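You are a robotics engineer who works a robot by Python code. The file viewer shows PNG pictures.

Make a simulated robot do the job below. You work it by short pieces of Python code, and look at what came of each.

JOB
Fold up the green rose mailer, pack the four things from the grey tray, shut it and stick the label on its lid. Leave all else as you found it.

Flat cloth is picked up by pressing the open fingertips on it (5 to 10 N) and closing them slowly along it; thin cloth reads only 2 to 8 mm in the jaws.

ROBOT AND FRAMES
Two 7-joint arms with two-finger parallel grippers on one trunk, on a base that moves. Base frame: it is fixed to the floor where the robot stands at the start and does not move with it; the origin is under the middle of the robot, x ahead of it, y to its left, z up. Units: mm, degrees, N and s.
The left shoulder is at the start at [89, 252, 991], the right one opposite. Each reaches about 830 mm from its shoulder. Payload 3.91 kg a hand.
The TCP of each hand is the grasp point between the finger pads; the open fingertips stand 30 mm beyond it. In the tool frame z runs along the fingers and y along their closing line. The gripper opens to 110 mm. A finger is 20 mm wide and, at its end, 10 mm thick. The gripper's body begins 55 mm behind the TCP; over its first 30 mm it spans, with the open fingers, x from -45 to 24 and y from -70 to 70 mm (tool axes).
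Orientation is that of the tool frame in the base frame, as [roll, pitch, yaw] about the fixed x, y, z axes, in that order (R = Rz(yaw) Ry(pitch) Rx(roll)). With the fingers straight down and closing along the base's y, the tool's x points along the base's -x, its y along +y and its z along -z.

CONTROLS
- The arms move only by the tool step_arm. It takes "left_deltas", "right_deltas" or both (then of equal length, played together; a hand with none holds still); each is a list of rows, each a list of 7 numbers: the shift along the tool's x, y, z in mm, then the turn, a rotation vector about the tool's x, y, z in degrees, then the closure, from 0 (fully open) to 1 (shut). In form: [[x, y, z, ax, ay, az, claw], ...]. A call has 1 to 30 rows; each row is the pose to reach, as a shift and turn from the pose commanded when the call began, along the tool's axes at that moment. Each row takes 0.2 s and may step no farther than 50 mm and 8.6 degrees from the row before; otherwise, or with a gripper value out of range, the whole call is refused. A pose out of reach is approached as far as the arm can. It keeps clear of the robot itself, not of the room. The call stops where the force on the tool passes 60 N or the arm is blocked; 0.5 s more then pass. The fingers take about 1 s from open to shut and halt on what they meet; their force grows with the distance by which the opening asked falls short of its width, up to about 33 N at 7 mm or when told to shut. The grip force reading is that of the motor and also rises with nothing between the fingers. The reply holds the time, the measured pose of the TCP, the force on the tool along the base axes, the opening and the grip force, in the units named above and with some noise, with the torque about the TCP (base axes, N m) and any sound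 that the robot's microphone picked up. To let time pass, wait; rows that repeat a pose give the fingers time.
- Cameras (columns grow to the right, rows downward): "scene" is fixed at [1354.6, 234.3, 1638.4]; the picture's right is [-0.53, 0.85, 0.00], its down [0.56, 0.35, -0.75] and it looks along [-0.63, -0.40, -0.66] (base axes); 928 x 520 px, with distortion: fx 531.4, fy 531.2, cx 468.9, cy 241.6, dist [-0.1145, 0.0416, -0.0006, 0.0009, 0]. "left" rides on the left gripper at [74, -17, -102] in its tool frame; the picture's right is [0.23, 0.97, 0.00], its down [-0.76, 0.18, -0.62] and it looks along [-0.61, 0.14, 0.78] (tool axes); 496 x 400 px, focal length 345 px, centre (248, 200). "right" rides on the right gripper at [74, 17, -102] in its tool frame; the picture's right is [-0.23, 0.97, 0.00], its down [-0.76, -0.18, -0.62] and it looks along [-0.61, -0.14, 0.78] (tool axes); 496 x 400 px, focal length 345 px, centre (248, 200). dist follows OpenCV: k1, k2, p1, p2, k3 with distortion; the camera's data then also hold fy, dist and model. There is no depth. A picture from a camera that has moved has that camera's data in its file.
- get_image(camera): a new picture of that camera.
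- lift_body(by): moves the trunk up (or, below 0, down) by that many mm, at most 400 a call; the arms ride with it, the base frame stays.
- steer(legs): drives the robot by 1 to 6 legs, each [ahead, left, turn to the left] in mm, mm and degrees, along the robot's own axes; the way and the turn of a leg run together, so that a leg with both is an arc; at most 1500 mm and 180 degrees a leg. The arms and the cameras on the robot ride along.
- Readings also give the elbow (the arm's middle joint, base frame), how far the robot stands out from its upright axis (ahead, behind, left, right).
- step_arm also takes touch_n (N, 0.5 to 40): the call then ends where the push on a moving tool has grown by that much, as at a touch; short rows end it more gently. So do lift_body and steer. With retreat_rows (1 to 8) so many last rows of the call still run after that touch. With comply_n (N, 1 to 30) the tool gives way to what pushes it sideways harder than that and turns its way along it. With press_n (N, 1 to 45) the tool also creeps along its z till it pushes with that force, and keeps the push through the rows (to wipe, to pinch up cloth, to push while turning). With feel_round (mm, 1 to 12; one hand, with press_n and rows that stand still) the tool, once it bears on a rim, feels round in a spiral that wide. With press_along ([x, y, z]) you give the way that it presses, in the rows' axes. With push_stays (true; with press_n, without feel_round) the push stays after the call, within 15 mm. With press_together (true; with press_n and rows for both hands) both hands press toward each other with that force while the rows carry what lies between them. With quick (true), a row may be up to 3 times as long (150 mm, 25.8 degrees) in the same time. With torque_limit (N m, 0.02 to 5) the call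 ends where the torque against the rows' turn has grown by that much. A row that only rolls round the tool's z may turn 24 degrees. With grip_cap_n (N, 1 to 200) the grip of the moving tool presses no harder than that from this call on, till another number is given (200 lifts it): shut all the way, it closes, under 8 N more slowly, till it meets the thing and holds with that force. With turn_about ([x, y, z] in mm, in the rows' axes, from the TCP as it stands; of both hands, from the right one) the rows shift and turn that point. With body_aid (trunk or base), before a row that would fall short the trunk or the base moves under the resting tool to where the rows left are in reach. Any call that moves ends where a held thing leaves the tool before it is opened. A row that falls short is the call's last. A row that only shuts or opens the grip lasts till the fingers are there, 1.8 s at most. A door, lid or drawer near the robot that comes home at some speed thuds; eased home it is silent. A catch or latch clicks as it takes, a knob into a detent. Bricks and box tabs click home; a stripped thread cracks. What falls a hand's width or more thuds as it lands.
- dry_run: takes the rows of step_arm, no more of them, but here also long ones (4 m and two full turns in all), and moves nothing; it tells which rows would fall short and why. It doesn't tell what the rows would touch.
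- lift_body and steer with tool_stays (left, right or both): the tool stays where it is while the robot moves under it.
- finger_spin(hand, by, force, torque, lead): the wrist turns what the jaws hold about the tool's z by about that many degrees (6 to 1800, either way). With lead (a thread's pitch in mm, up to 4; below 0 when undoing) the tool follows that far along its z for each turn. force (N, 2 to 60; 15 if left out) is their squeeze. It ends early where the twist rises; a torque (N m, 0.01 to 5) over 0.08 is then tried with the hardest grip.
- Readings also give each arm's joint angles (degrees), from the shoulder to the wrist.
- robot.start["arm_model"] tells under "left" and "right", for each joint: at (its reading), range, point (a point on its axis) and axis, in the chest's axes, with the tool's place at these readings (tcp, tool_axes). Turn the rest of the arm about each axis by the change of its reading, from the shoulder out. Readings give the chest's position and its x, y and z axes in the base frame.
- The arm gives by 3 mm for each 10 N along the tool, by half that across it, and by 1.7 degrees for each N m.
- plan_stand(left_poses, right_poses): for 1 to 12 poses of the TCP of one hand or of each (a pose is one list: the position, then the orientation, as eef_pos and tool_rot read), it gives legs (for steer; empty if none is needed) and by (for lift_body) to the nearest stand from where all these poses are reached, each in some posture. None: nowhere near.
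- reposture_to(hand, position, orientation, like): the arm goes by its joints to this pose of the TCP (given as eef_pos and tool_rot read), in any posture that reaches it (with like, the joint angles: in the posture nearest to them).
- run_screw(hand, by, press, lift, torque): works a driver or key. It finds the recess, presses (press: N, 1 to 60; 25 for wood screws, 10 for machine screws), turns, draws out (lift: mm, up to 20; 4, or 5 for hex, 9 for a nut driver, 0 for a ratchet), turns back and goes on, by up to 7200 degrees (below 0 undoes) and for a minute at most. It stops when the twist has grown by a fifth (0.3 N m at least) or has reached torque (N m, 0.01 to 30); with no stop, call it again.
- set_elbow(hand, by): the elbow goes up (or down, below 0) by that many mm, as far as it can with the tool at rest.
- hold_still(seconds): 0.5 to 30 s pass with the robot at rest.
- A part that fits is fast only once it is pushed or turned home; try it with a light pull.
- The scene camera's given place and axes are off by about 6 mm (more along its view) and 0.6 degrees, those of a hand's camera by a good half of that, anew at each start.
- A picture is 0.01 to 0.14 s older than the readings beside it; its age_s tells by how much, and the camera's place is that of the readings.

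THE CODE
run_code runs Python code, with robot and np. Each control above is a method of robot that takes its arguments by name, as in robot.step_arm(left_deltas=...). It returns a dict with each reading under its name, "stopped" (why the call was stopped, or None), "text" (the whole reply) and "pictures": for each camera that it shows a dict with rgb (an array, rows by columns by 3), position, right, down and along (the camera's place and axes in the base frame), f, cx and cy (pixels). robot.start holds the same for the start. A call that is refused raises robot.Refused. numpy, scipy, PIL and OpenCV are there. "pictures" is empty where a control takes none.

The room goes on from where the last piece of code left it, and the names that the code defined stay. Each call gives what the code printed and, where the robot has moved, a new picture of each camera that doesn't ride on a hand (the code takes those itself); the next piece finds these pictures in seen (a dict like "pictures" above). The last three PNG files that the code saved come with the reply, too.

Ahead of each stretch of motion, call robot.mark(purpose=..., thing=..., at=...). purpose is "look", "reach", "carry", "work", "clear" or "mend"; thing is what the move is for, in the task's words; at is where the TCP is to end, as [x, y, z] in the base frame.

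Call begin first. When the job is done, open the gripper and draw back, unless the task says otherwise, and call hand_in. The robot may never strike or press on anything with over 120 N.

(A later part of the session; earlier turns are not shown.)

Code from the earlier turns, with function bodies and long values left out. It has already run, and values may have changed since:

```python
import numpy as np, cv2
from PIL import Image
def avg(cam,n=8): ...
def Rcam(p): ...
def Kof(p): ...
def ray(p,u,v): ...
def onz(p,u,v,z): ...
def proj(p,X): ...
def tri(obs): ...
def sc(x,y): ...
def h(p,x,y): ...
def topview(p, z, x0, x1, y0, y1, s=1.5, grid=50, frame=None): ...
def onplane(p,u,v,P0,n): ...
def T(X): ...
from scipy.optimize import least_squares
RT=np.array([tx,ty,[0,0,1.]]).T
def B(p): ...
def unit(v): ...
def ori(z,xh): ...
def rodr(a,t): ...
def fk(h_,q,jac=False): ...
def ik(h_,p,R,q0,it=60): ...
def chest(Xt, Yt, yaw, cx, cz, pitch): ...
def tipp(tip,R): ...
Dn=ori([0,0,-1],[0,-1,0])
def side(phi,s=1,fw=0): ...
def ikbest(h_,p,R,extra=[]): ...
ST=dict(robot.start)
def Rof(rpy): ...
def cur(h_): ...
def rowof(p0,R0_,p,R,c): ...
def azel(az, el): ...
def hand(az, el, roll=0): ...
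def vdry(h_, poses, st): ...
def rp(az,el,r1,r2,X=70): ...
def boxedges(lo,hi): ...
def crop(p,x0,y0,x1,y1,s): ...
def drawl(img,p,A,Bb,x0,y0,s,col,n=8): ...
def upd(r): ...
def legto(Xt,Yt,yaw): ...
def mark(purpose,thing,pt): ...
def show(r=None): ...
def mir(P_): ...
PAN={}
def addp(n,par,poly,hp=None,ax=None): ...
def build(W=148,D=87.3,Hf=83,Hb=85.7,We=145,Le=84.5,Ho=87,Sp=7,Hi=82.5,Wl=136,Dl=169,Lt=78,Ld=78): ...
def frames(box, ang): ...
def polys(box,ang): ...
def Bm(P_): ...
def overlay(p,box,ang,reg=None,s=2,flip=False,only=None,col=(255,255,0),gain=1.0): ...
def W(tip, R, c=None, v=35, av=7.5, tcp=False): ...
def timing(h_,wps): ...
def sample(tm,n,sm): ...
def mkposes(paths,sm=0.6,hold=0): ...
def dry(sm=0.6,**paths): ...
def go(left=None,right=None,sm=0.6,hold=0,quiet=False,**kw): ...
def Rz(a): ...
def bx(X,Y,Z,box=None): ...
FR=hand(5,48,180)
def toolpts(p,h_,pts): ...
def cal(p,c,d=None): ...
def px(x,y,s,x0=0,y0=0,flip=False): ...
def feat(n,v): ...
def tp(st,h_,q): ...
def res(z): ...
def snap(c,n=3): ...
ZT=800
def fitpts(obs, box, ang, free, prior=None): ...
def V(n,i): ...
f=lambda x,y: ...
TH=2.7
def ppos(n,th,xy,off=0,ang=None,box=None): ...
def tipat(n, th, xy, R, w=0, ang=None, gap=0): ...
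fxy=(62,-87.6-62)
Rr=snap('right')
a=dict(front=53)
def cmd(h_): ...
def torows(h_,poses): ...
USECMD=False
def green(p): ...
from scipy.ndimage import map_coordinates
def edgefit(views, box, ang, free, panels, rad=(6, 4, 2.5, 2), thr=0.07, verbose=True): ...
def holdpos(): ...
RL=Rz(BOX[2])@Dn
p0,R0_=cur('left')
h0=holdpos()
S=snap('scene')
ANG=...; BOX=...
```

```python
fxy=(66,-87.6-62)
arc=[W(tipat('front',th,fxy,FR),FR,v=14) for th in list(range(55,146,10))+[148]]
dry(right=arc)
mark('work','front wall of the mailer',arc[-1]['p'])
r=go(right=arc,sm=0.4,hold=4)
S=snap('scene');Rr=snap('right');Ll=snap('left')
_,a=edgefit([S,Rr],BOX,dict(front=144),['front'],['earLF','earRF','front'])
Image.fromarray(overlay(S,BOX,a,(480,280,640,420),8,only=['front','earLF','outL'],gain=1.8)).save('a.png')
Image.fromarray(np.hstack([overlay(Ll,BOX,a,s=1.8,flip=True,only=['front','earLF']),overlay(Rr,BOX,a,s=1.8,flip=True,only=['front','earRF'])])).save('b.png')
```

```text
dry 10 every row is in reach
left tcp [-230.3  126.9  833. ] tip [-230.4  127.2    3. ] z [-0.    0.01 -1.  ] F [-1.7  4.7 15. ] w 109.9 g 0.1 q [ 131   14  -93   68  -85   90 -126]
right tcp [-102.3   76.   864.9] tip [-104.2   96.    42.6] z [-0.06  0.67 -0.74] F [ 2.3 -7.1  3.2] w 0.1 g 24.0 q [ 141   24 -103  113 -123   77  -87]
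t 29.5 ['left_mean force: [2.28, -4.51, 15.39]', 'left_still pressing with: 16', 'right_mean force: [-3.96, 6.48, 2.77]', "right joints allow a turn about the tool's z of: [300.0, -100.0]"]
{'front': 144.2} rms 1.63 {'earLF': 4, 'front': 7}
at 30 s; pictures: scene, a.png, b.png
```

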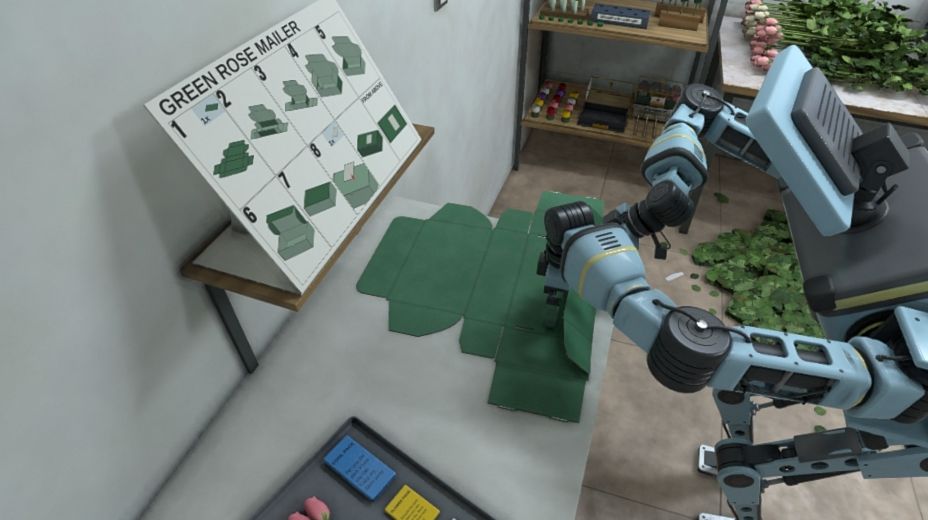

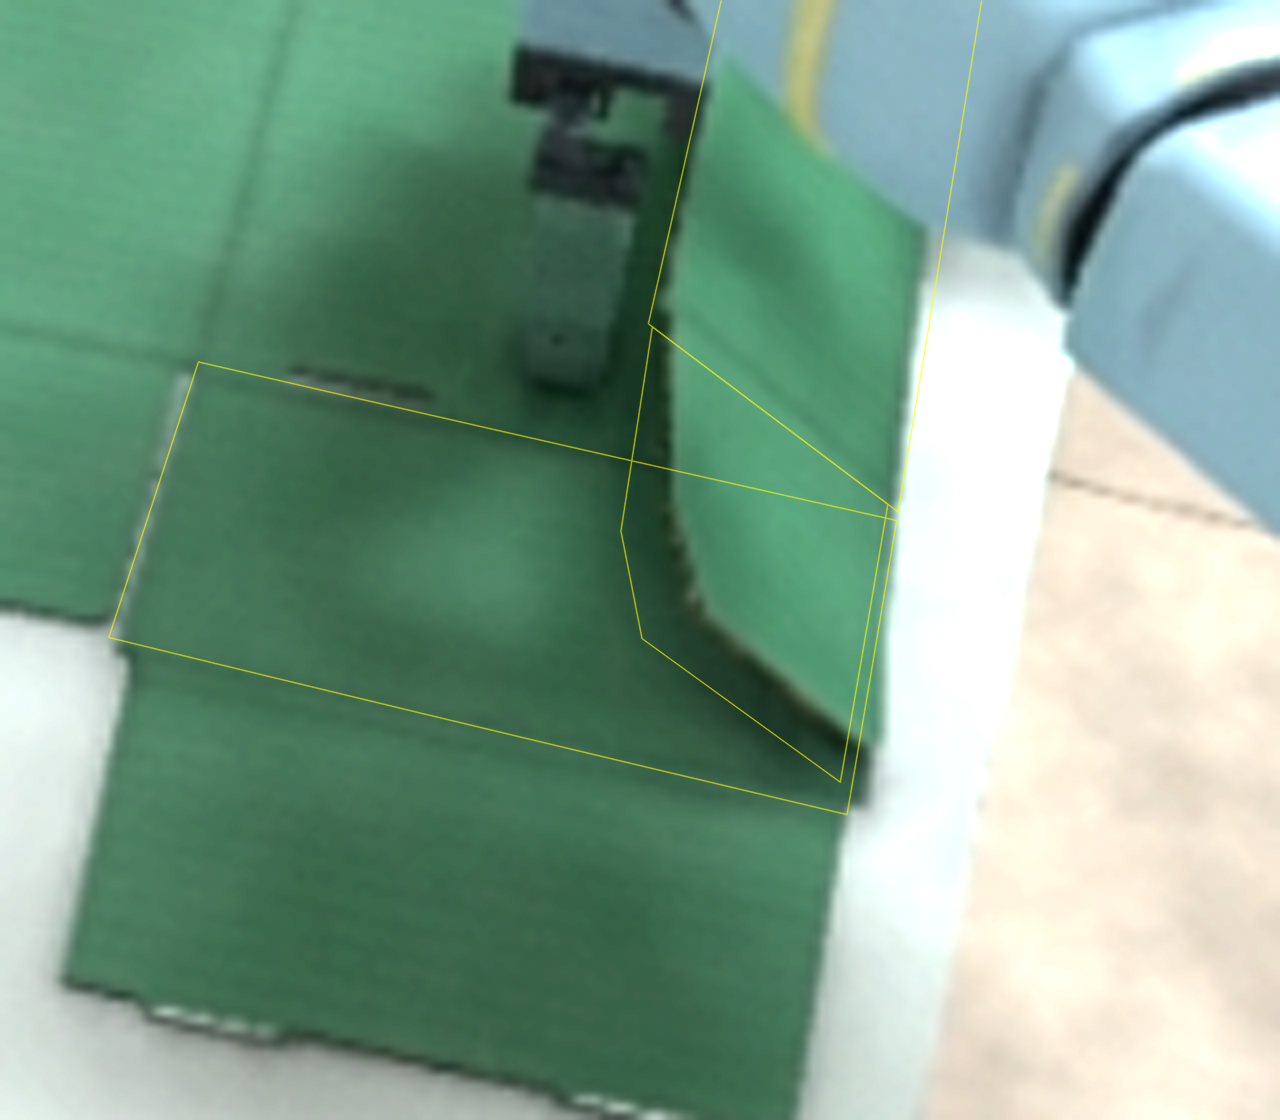

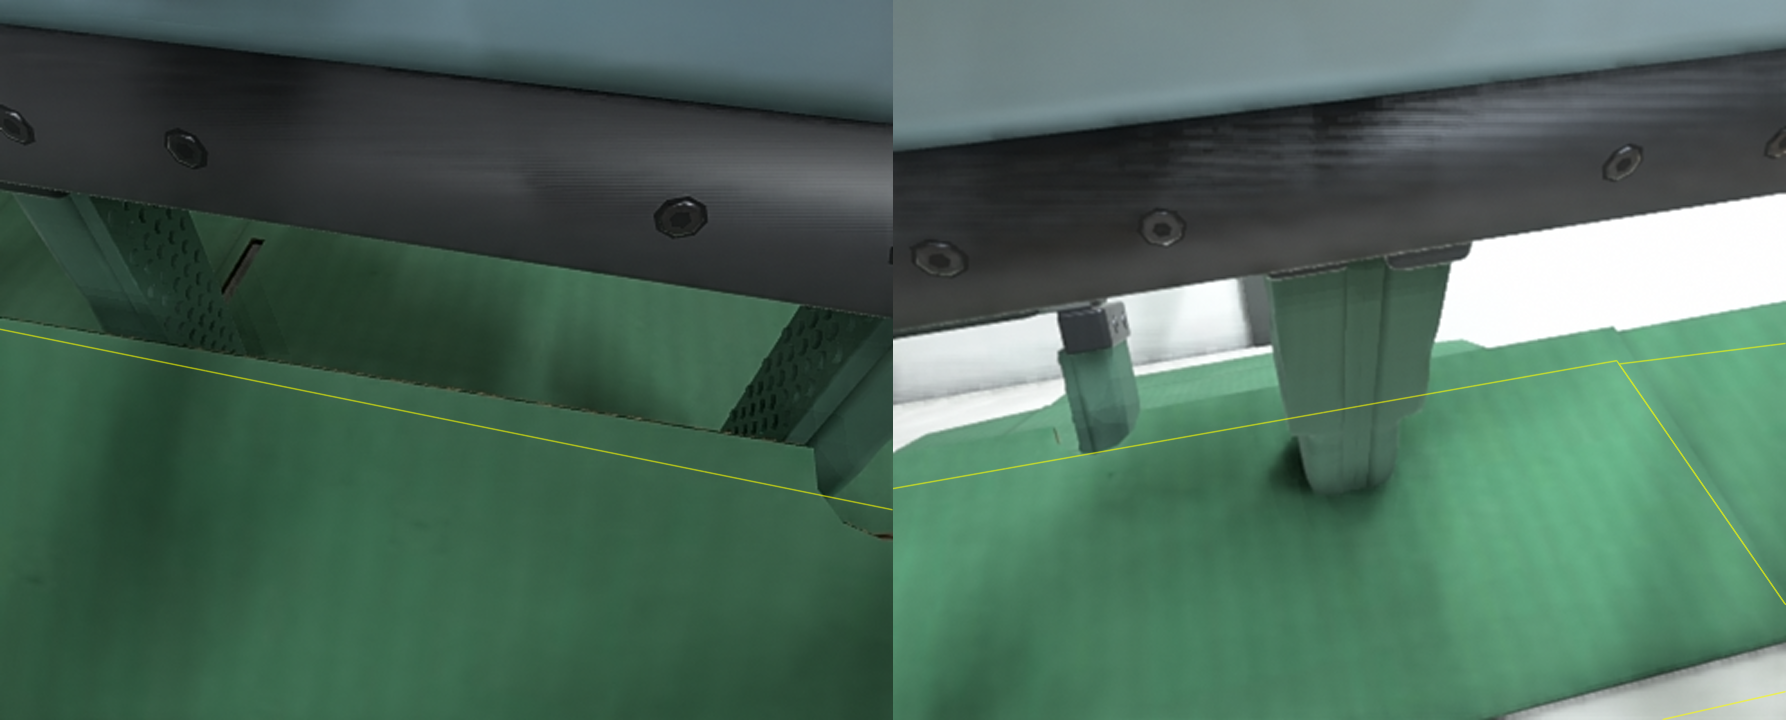

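```python
B2,a=edgefit([S],[-168,131,4.5,802.7],dict(front=135),['x','y','yaw'],['inL','outL','earLB','dustL','tuck','dustR','earRB','inR'],rad=(8,6,4,2.5,2))
g=lambda x,y:px(x,y,8,480,280)
_,a=fitpts([(S,'front',(-144,-170.9),g(672,315)),(S,'earLF',V('earLF',2),g(700,610)),(S,'earLF',V('earLF',1),g(878,748)),(Rr,'front',(145,-170.9),px(1613-893,327,1.8,flip=True))],B2,dict(front=135),['front','earLF'])
Image.fromarray(overlay(S,B2,a,(480,280,640,420),8,only=['front','earLF','outL'],gain=1.8)).save('a.png')
Image.fromarray(np.hstack([overlay(Ll,B2,a,s=1.8,flip=True,only=['front','earLF']),overlay(Rr,B2,a,s=1.8,flip=True,only=['front','earRF'])])).save('b.png')
print(RT.T@np.array(ST['right_mean force']),ST['right_ft_torque'],ST['left_ft_torque'])
```

```text
{'x': -168.6, 'y': 134.6, 'yaw': 4.2} rms 0.25 {'inL': 24, 'outL': 7, 'earLB': 12, 'dustL': 19, 'tuck': 29, 'dustR': 19, 'earRB': 12, 'inR': 24}
{'front': 136.8, 'earLF': -4.4} res [1.5 0.6 1.7 2.6]
[ 2.31262333 -7.23351736  2.77      ] [0.07, 0.04, -0.04] [-0.01, -0.14, 0.11]
at 30 s; pictures: a.png, b.png
```

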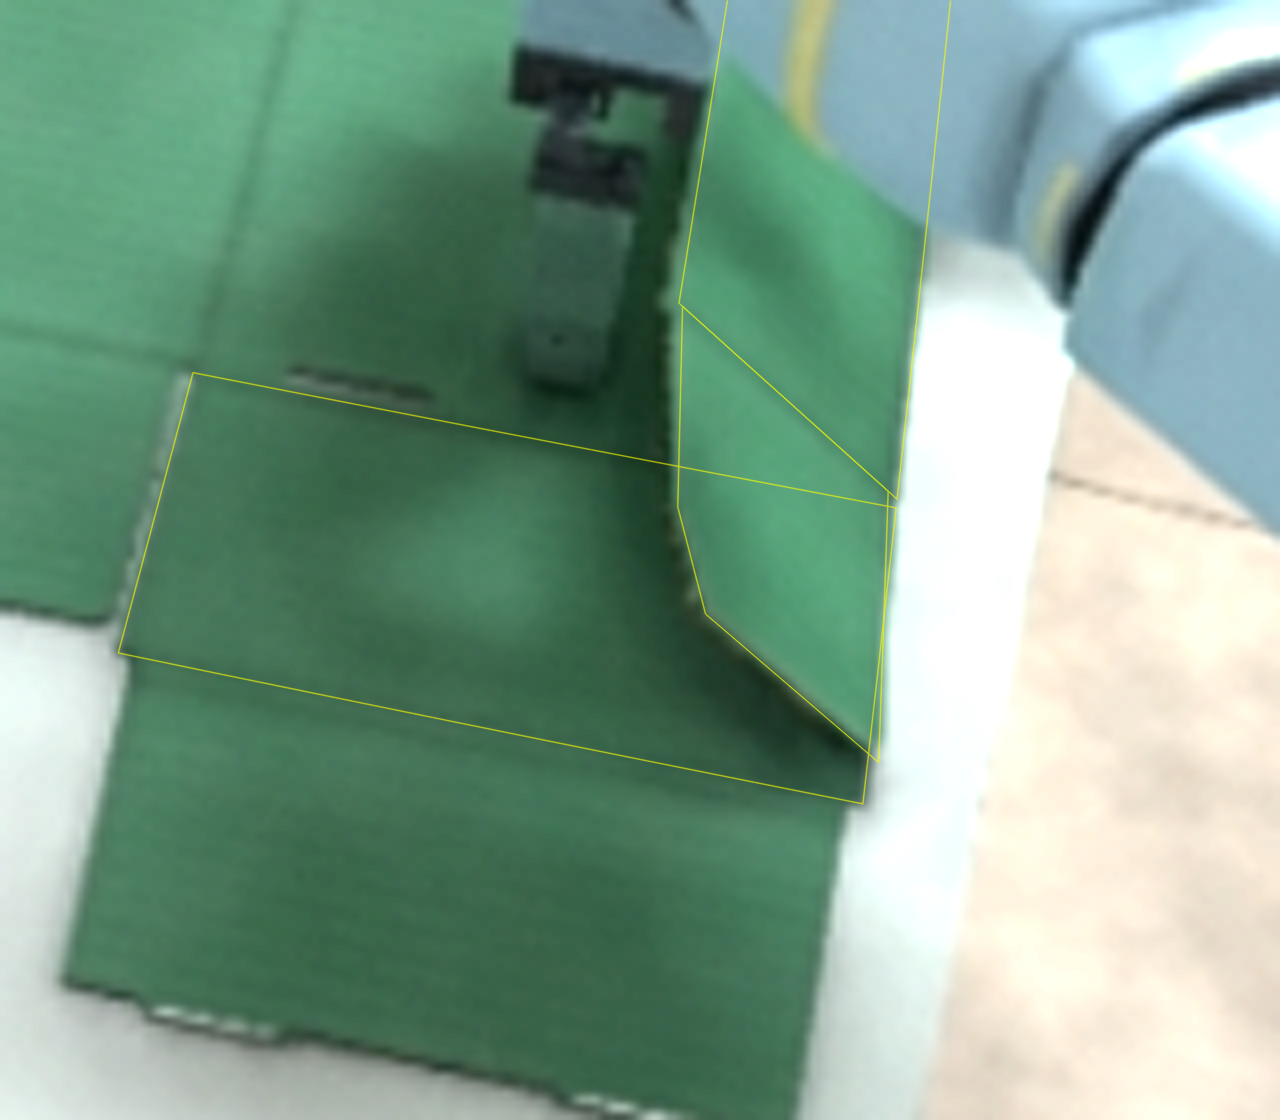

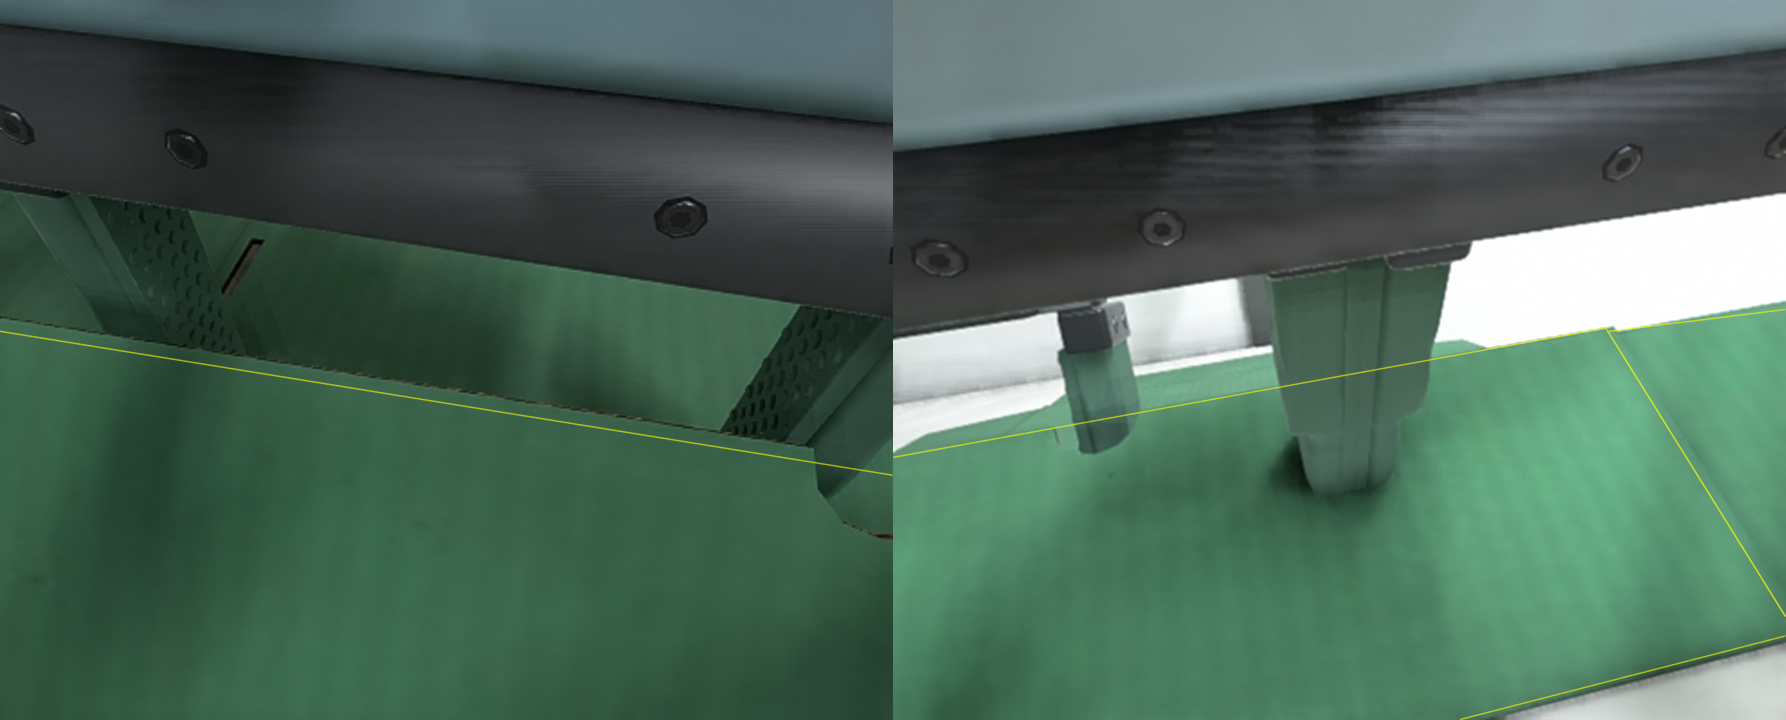

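```python
BOX=B2
for i in range(2):
    r=upd(robot.hold_still(seconds=1.0));print(RT.T@np.array(ST['right_mean force']),RT.T@np.array(ST['left_mean force']))
mark('clear','front wall of the mailer',W(tipat('front',62,fxy,FR),FR)['p'])
r=go(right=[W(tipat('front',th,fxy,FR),FR,v=16) for th in (130,115,100,85,72,62)],sm=0.3,hold=2)
S=snap('scene');Rr=snap('right')
BOX,ANG=edgefit([S],BOX,dict(front=72),['x','y','yaw','front'],['inL','outL','earLB','dustL','tuck','dustR','earRB','inR','earLF','earRF'],rad=(8,6,4,2.5,2))
Image.fromarray(overlay(S,BOX,ANG,(520,280,680,420),8,only=['front','earLF','outL'],gain=1.5)).save('a.png')
Image.fromarray(overlay(Rr,BOX,ANG,s=2,flip=True,only=['front','earRF'])).save('b.png')
```

```text
[ 2.63762679 -6.40697471  2.61      ] [-1.26212606  4.702716   15.31      ]
[ 2.47410593 -6.23330569  2.79      ] [-1.09526895  4.3738411  15.02      ]
left tcp [-230.3  126.9  833. ] tip [-230.4  127.1    3. ] z [-0.    0.01 -1.  ] F [-0.8  4.  16.1] w 109.9 g 0.1 q [ 132   14  -93   68  -85   90 -126]
right tcp [-89.8  -3.6 871.8] tip [-91.8  16.4  49.5] z [-0.06  0.67 -0.74] F [ 0.1  0.1 -0.5] w 0.1 g 22.7 q [ 144   26 -102  129 -122   85  -76]
t 33.3 ['left_mean force: [1.53, -3.02, 15.74]', 'left_still pressing with: 16', 'right_mean force: [0.09, -0.01, 0.31]', "right joints allow a turn about the tool's z of: [270.0, -110.0]"]
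{'x': -168.8, 'y': 134.5, 'yaw': 4.2, 'front': 77.0} rms 0.25 {'inL': 22, 'outL': 1, 'earLB': 12, 'dustL': 19, 'tuck': 29, 'dustR': 19, 'earRB': 12, 'inR': 24, 'earLF': 12, 'earRF': 11}
at 33 s; pictures: scene, a.png, b.png
```

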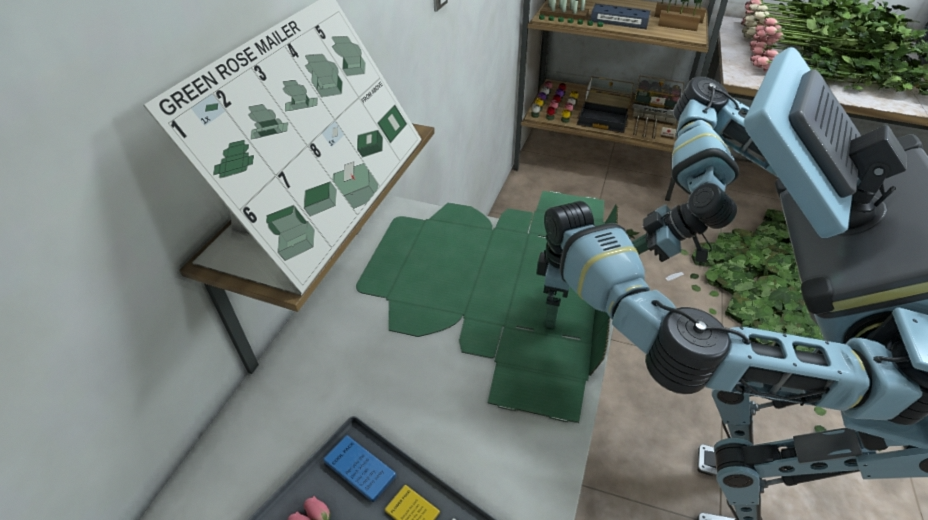

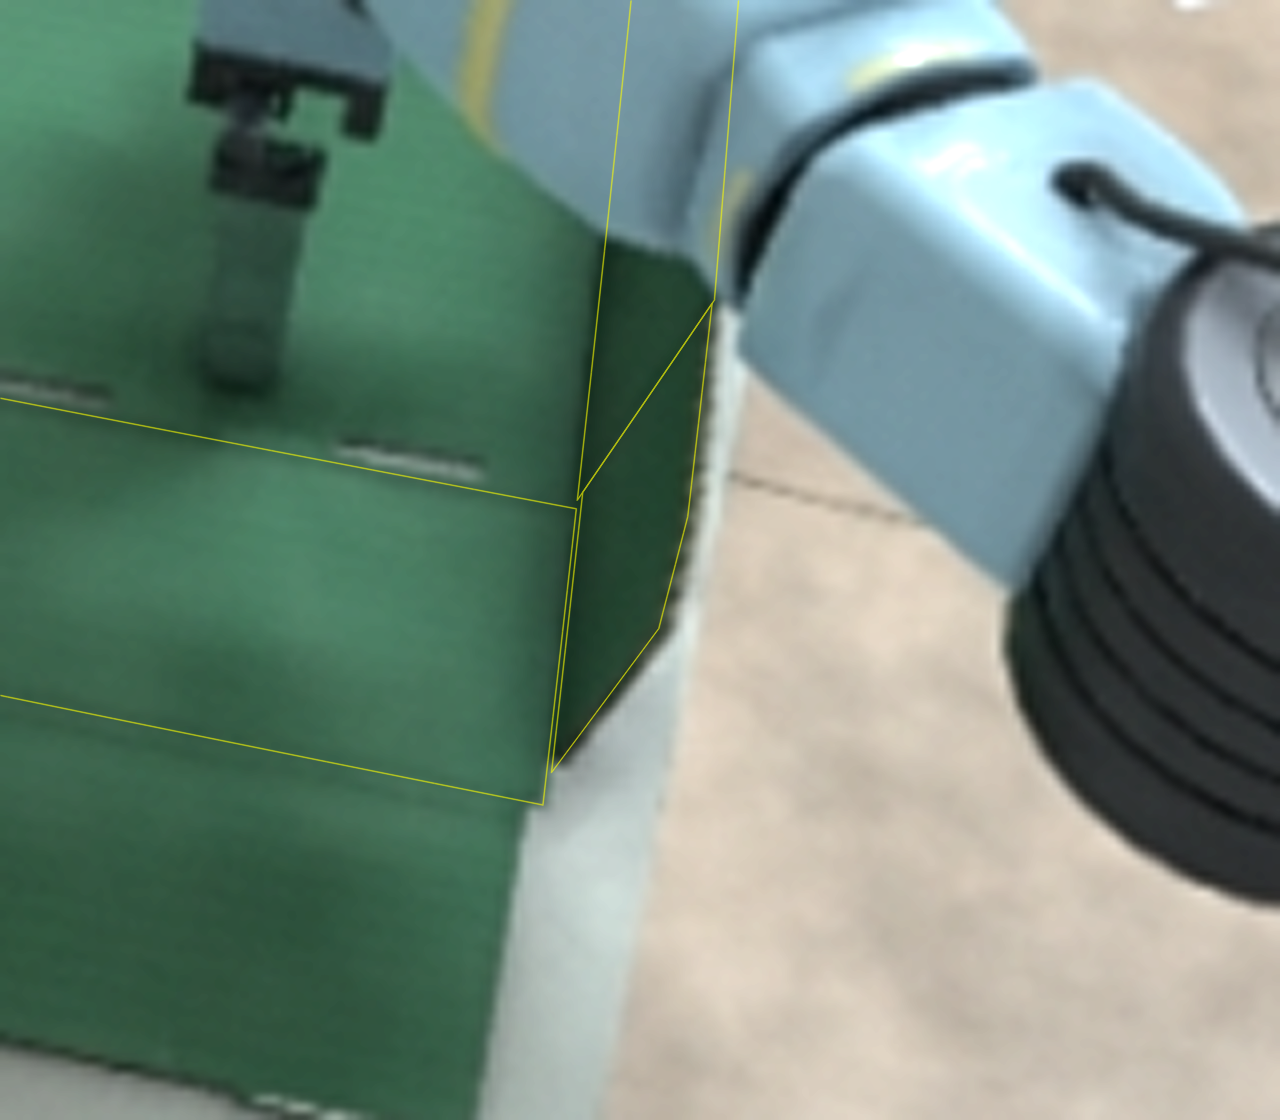

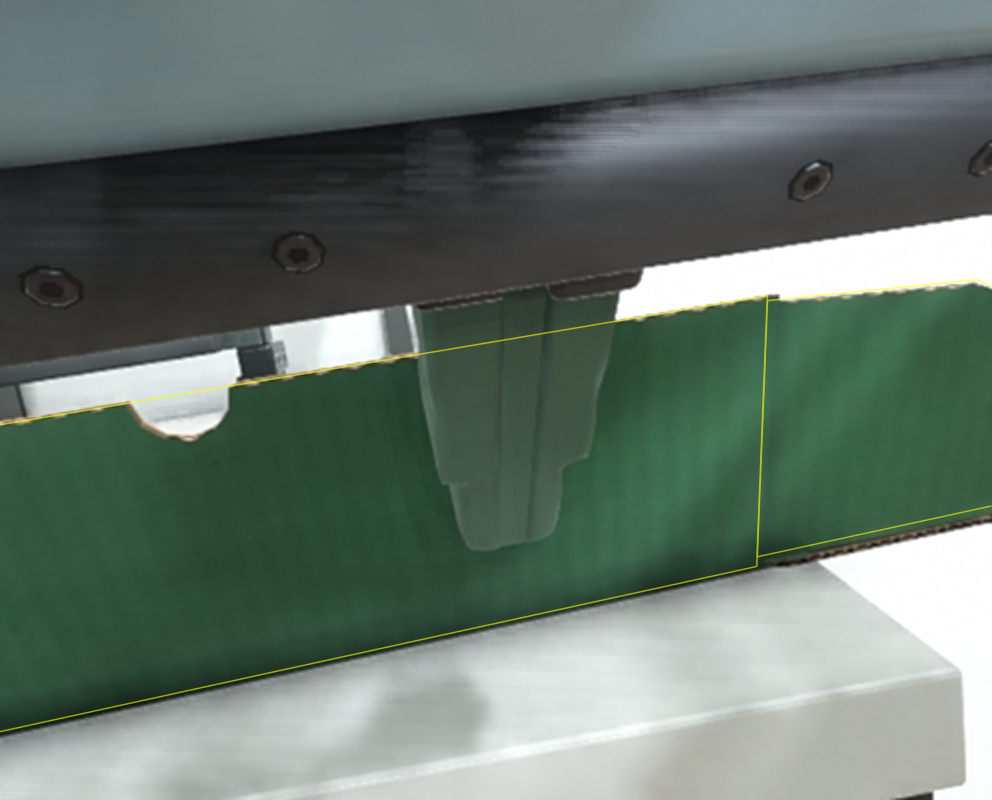

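```python
def HB_(az,el,roll=0): return Rz(BOX[2])@hand(az,el,roll)
def tipcyl(n,th,xy,R,rad=11,ang=None):
    c,nn=ppos(n,th,xy,-TH-rad,ang);return c
ER=HB_(0,77,180)
exy=(144+60,-87.6-42)
sw=[W(tipcyl('earRF',th,exy,ER),ER,v=16) for th in list(range(-12,140,12))+[143]]
out=[W(tipcyl('earRF',115,exy,ER)+[0,0,8],ER,v=20),W(tipcyl('earRF',85,exy,ER)+[0,0,25],ER,v=22),W(bx(205,-20,110),HB_(0,80,180),v=25)]
for w in sw[::3]+out: print(Rz(-BOX[2])@(w['p']+30*w['R'][:,2]-[BOX[0],BOX[1],ZT]).round())
if dry(right=sw+out):
    mark('work','front right ear of the mailer',sw[-1]['p'])
    r=go(right=[dict(sw[0],v=30)]+sw[1:],sm=0.4,hold=2)
    Rr=snap('right');S=snap('scene')
    Image.fromarray(overlay(Rr,BOX,dict(ANG,earRF=135),s=2,flip=True,only=['front','earRF','outR'])).save('b.png')
```

```text
[ 199.66119655 -121.85403806   38.        ]
[204.34867159 -85.09771102  46.        ]
[185.66047168 -52.65158361  54.        ]
[151.69939682 -37.1388342   57.        ]
[114.06973615 -44.41953732  56.        ]
[131.53409982 -38.67532269  65.        ]
[162.52467119 -39.93408638  82.        ]
[205.089836   -19.97896813 110.        ]
dry 25 every row is in reach
left tcp [-230.3  126.9  833. ] tip [-230.3  127.1    3. ] z [-0.    0.01 -1.  ] F [-2.3  1.6 16.6] w 109.9 g 0.0 q [ 132   14  -93   68  -85   90 -126]
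right tcp [-61.2  83.6 882.6] tip [-61.7  90.4  53.4] z [-0.01  0.23 -0.97] F [ 0.5  0.7 -0.3] w 0.1 g 23.3 q [ 143   26  -98   95  -87   83 -113]
t 36.8 ['left_mean force: [2.03, -1.49, 16.06]', 'left_still pressing with: 16', 'right_mean force: [-0.56, -0.5, 0.43]', "right joints allow a turn about the tool's z of: [280.0, -50.0]"]
at 37 s; pictures: scene, b.png
```

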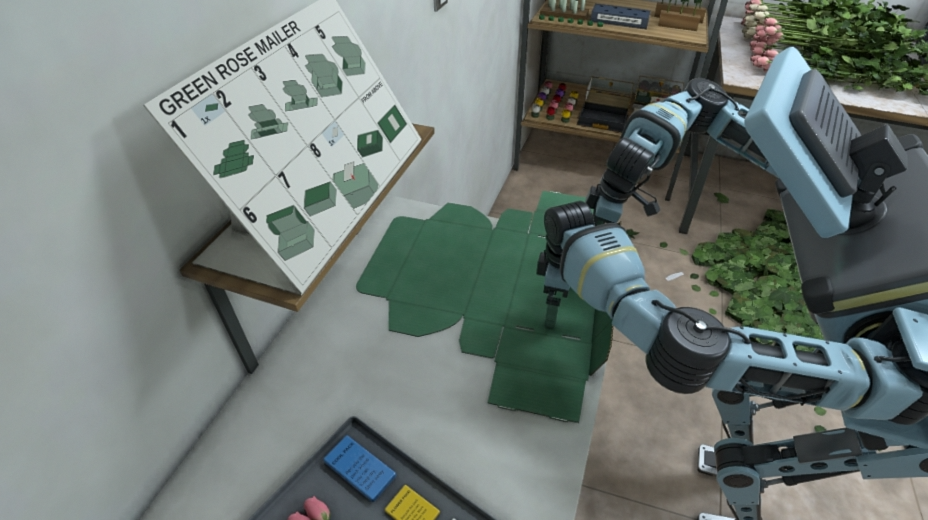

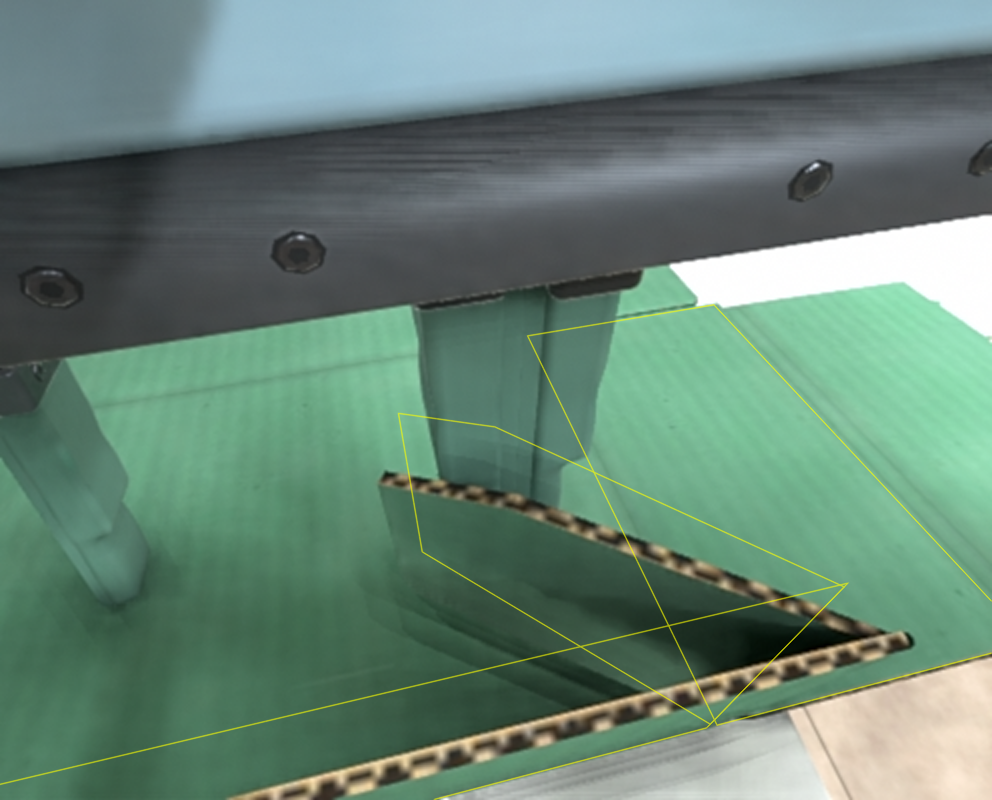

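```python
mark('clear','front right ear of the mailer',out[-1]['p'])
r=go(right=out,sm=0.4)
Rr=snap('right');S=snap('scene')
Image.fromarray(overlay(Rr,BOX,dict(ANG,earRF=80),s=2,flip=True,only=['front','earRF','outR'])).save('b.png')
def stand():
    x,y,hd=ST['robot x, y, heading'];t=T([x,y,0]);return np.array([t[0],t[1],hd-(13.7-90)])
def vdry(st,**paths):
    s0=stand();Rd=Rz(s0[2]-st[2]);f=lambda w:dict(w,p=Rd@(w['p']-[st[0],st[1],0])+[s0[0],s0[1],0],R=Rd@w['R'])
    return dry(**{h_:[f(w) for w in ws] for h_,ws in paths.items()})
def pinchpose(n,th,xy,zdir,xdir,box,ang=None,off=-TH/2):
    # tip place xy and tool axes given in the panel's flat coordinates
    a=dict(ANG if ang is None else ang);a[n]=th;R,t=frames(box,a)[n]
    return R@np.array([xy[0],xy[1],off])+t-[0,0,ZT],R@ori(zdir,xdir)
NB=[-150,58,0,802.7]
for st in [(-132,-400,2.4),(-132,-370,10),(-150,-380,5)]:
  for tilt in (0,15):
    zd=[-np.cos(np.radians(tilt)),-np.sin(np.radians(tilt)),0]
    path=[W(bx(330,20,110,NB),hand(70,40,0)),W(*pinchpose('back',0,(245,150+20*tilt/15),zd,[0,1,0],NB))]+[W(*pinchpose('back',th,(166,135),zd,[0,1,0],NB)) for th in (0,30,60,90,115,135,80)]
    print(st,tilt,end=' ');vdry(st,right=path)
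```

```text
left tcp [-230.3  126.9  833. ] tip [-230.3  127.1    3. ] z [-0.    0.01 -1.  ] F [-1.7  2.6 16.2] w 109.9 g 0.1 q [ 132   14  -93   68  -85   91 -126]
right tcp [ 36.  124.8 939.3] tip [ 35.6 129.9 109.7] z [-0.01  0.17 -0.99] F [-1.2  0.5  0.5] w 0.1 g 22.8 q [ 147   34  -97   84  -81   90 -132]
t 38.4 ['left_still pressing with: 16', "right joints allow a turn about the tool's z of: [310.0, -40.0]"]
(-132, -400, 2.4) 0 dry 57 right hand would fall short: row 15, 16, 17, 18 (row 15: joint 5, 7 at its end (1 is at the shoulder); short by 7.0 mm and 62.0 degrees; another posture of the arm reaches the last pose; with body_aid the robot looks for a place from which the rows are in reach)
(-132, -400, 2.4) 15 dry 57 every row is in reach
(-132, -370, 10) 0 dry 58 right hand would fall short: row 15, 16, 17, 18, 19 (row 15: joint 5, 7 at its end (1 is at the shoulder); short by 6.0 mm and 65.0 degrees; another posture of the arm reaches the last pose; with body_aid the robot looks for a place from which the rows are in reach)
(-132, -370, 10) 15 dry 58 right hand would fall short: row 15, 16, 17, 18 (row 15: joint 1, 3, 7 at its end (1 is at the shoulder); short by 12.0 mm and 126.0 degrees; another posture of the arm reaches the last pose; with body_aid the robot looks for a place from which the rows are in reach)
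(-150, -380, 5) 0 dry 57 right hand would fall short: row 15, 16, 17, 18 (row 15: joint 3, 7 at its end (1 is at the shoulder); short by 7.0 mm and 94.0 degrees; another posture of the arm reaches the last pose; with body_aid the robot looks for a place from which the rows are in reach)
(-150, -380, 5) 15 dry 57 right hand would fall short: row 16, 17 (row 16: joint 6 at its end (1 is at the shoulder); short by 37.0 mm and 334.0 degrees; another posture of the arm reaches the last pose; with body_aid the robot looks for a place from which the rows are in reach)
at 38 s; pictures: scene, b.png
```

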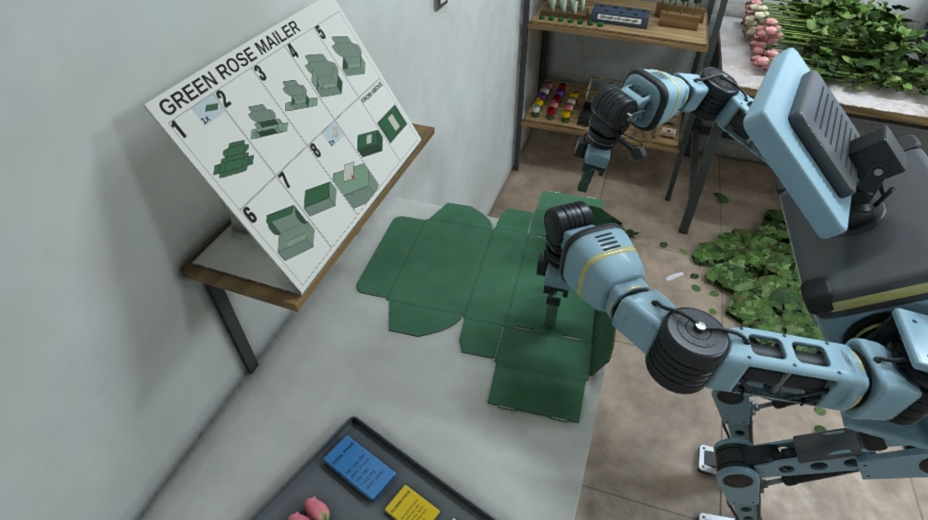

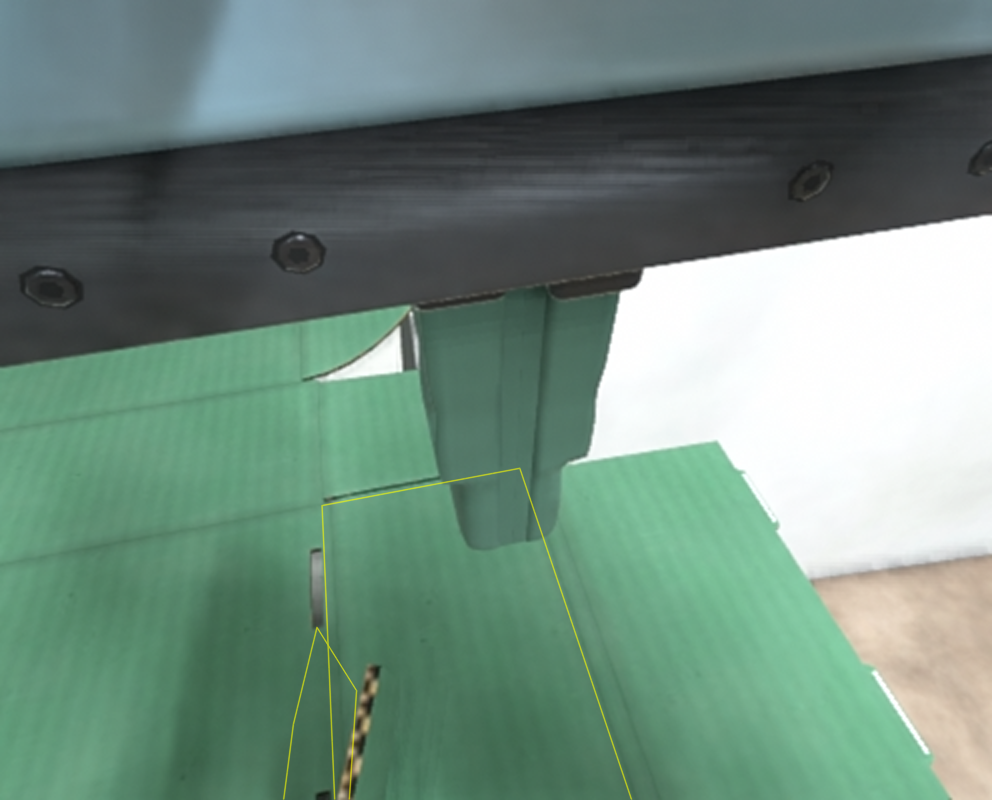

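```python
ANG=dict(front=77,earRF=77)
h0=holdpos();print(h0)
NB=[-148,56,0,802.7]
p0,R0_=cur('left')
Rn=Rz(-3.0)@hand(0,78,180)
mark('work','green rose mailer',bx(h0[0],h0[1]-6,ZT+33,NB))
Lp=[dict(p=p0,R=R0_,c=None,v=10,av=5,t=2),W(bx(h0[0]+1,h0[1]-3,h0[2]+1.5,NB),Rn,v=6,av=2)]
if dry(left=Lp):
    r=go(left=Lp,sm=0.5,hold=2,press_n=23,push_stays=True,press_along=[float(v) for v in R0_.T@[0,0,-1]])
    S=snap('scene');Rr=snap('right')
    BOX,_=edgefit([S],[-150,62,2,802.7],ANG,['x','y','yaw'],['inL','outL','earLB','dustL','tuck','dustR','earRB','inR'],rad=(10,8,6,4,2.5,2))
    print(holdpos())
    Image.fromarray(overlay(S,BOX,ANG,(380,160,720,440),3.5)).save('a.png')
    Image.fromarray(overlay(Rr,BOX,ANG,s=2,flip=True)).save('b.png')
```

```text
[-61.87732645  -2.92969621   3.00073108]
dry 17 every row is in reach
left tcp [-210.6   46.3  833.1] tip [-210.2   53.     3.9] z [ 0.01  0.22 -0.97] F [-2.6  9.  25.6] w 109.8 g 0.1 q [ 134   23  -93  100  -96   84 -107]
right tcp [ 35.5 125.  939.2] tip [ 35.2 130.1 109.6] z [-0.01  0.17 -0.99] F [ 1.  -1.2 -0.5] w 0.1 g 23.4 q [ 147   34  -97   84  -81   90 -132]
t 42.3 ['left_mean force: [5.08, -7.67, 25.71]', 'left_still pressing with: 23', 'right_mean force: [-0.27, -0.07, -0.06]', "left joints allow a turn about the tool's z of: [60.0, -280.0]"]
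{'x': -147.6, 'y': 58.4, 'yaw': -0.3} rms 0.25 {'inL': 24, 'outL': 1, 'earLB': 12, 'dustL': 19, 'tuck': 29, 'dustR': 19, 'earRB': 12, 'inR': 19}
[-62.58803464  -5.67804903   3.85720871]
at 42 s; pictures: scene, a.png, b.png
```

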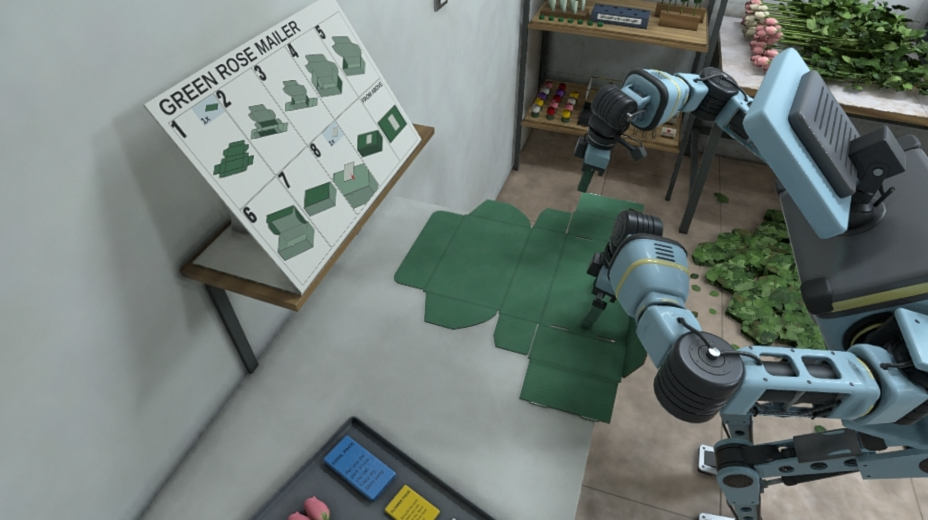

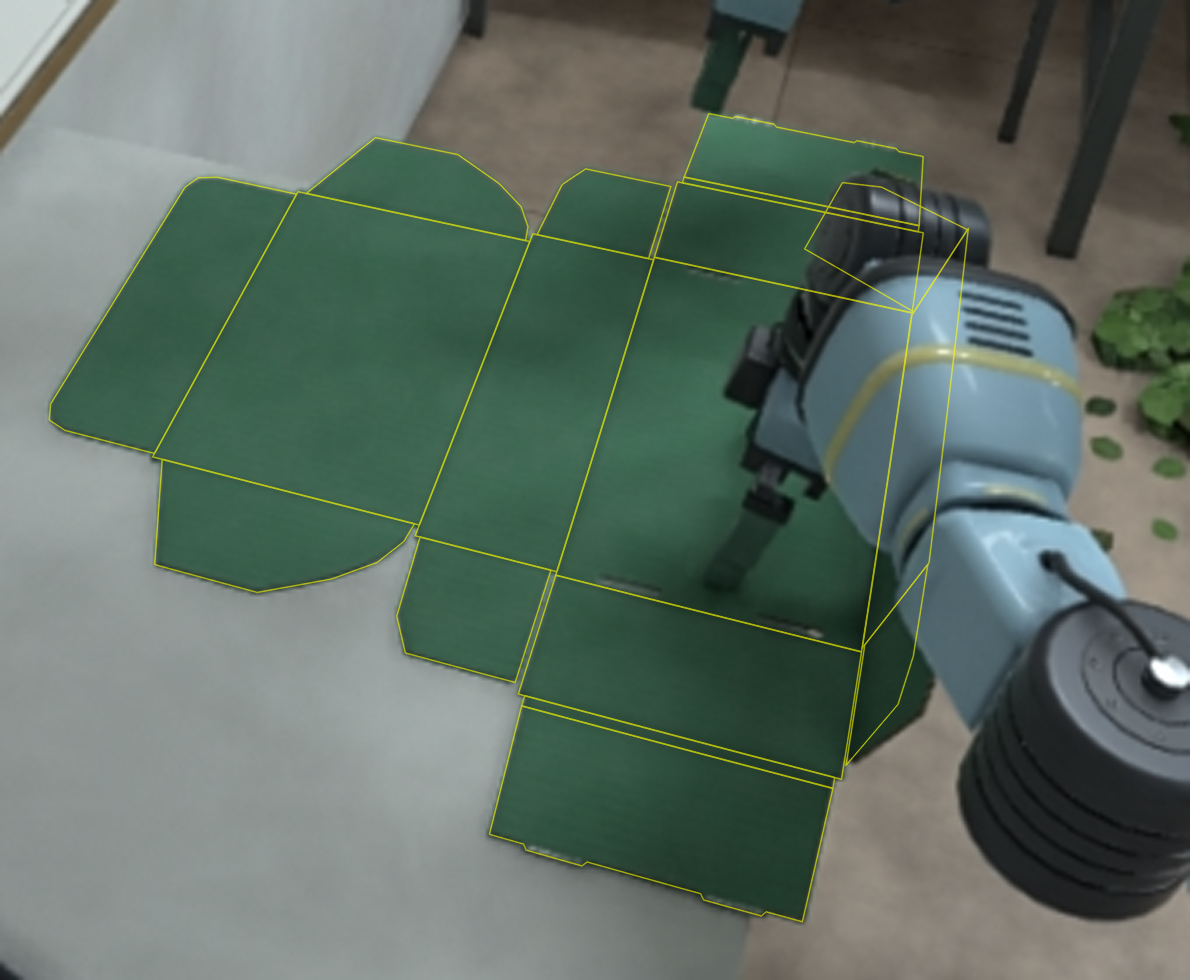

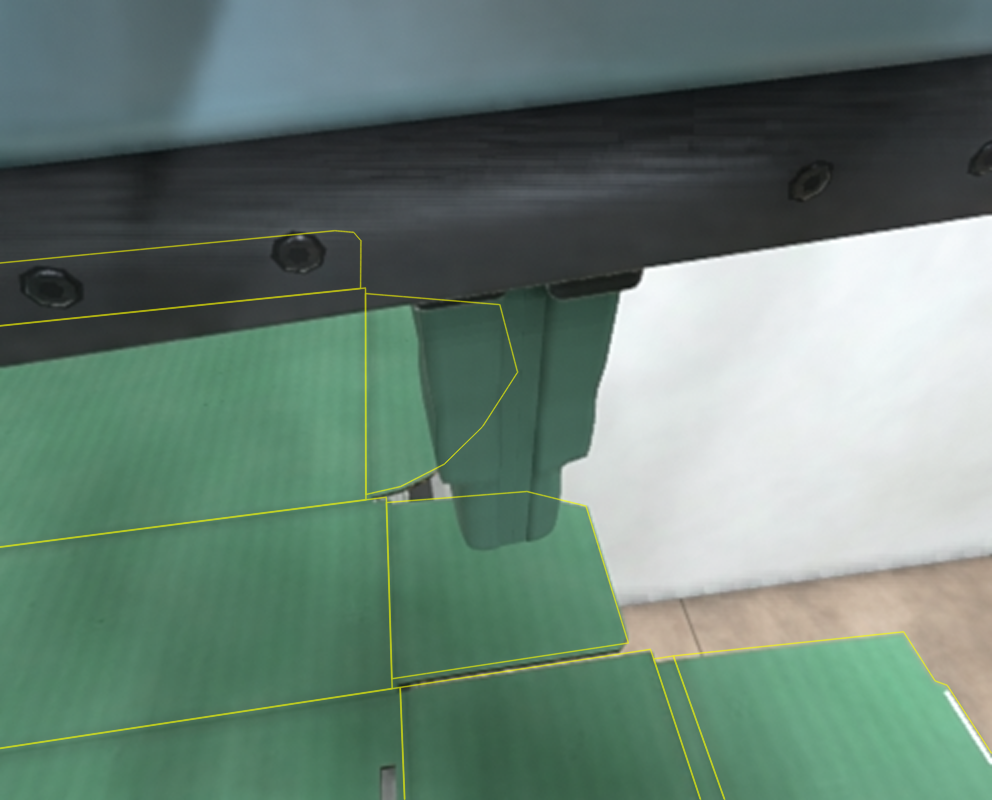

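```python
S=snap('scene',6);Ll=snap('left')
_,a=edgefit([S],BOX,dict(front=68),['front'],['earLF'])
Image.fromarray(overlay(S,BOX,a,(560,280,720,420),8,only=['front','earLF','outL'],gain=1.5)).save('a.png')
Image.fromarray(overlay(Ll,BOX,a,s=2,flip=True)).save('b.png')
p,R=cur('left');print('camera',Rz(-BOX[2])@(p+R@[74,-17,-102]-[BOX[0],BOX[1],ZT]))
```

```text
{'front': 67.6} rms 0.14 {'earLF': 7}
camera [ -50.69449403 -107.97141555  116.03390352]
at 42 s; pictures: a.png, b.png
```

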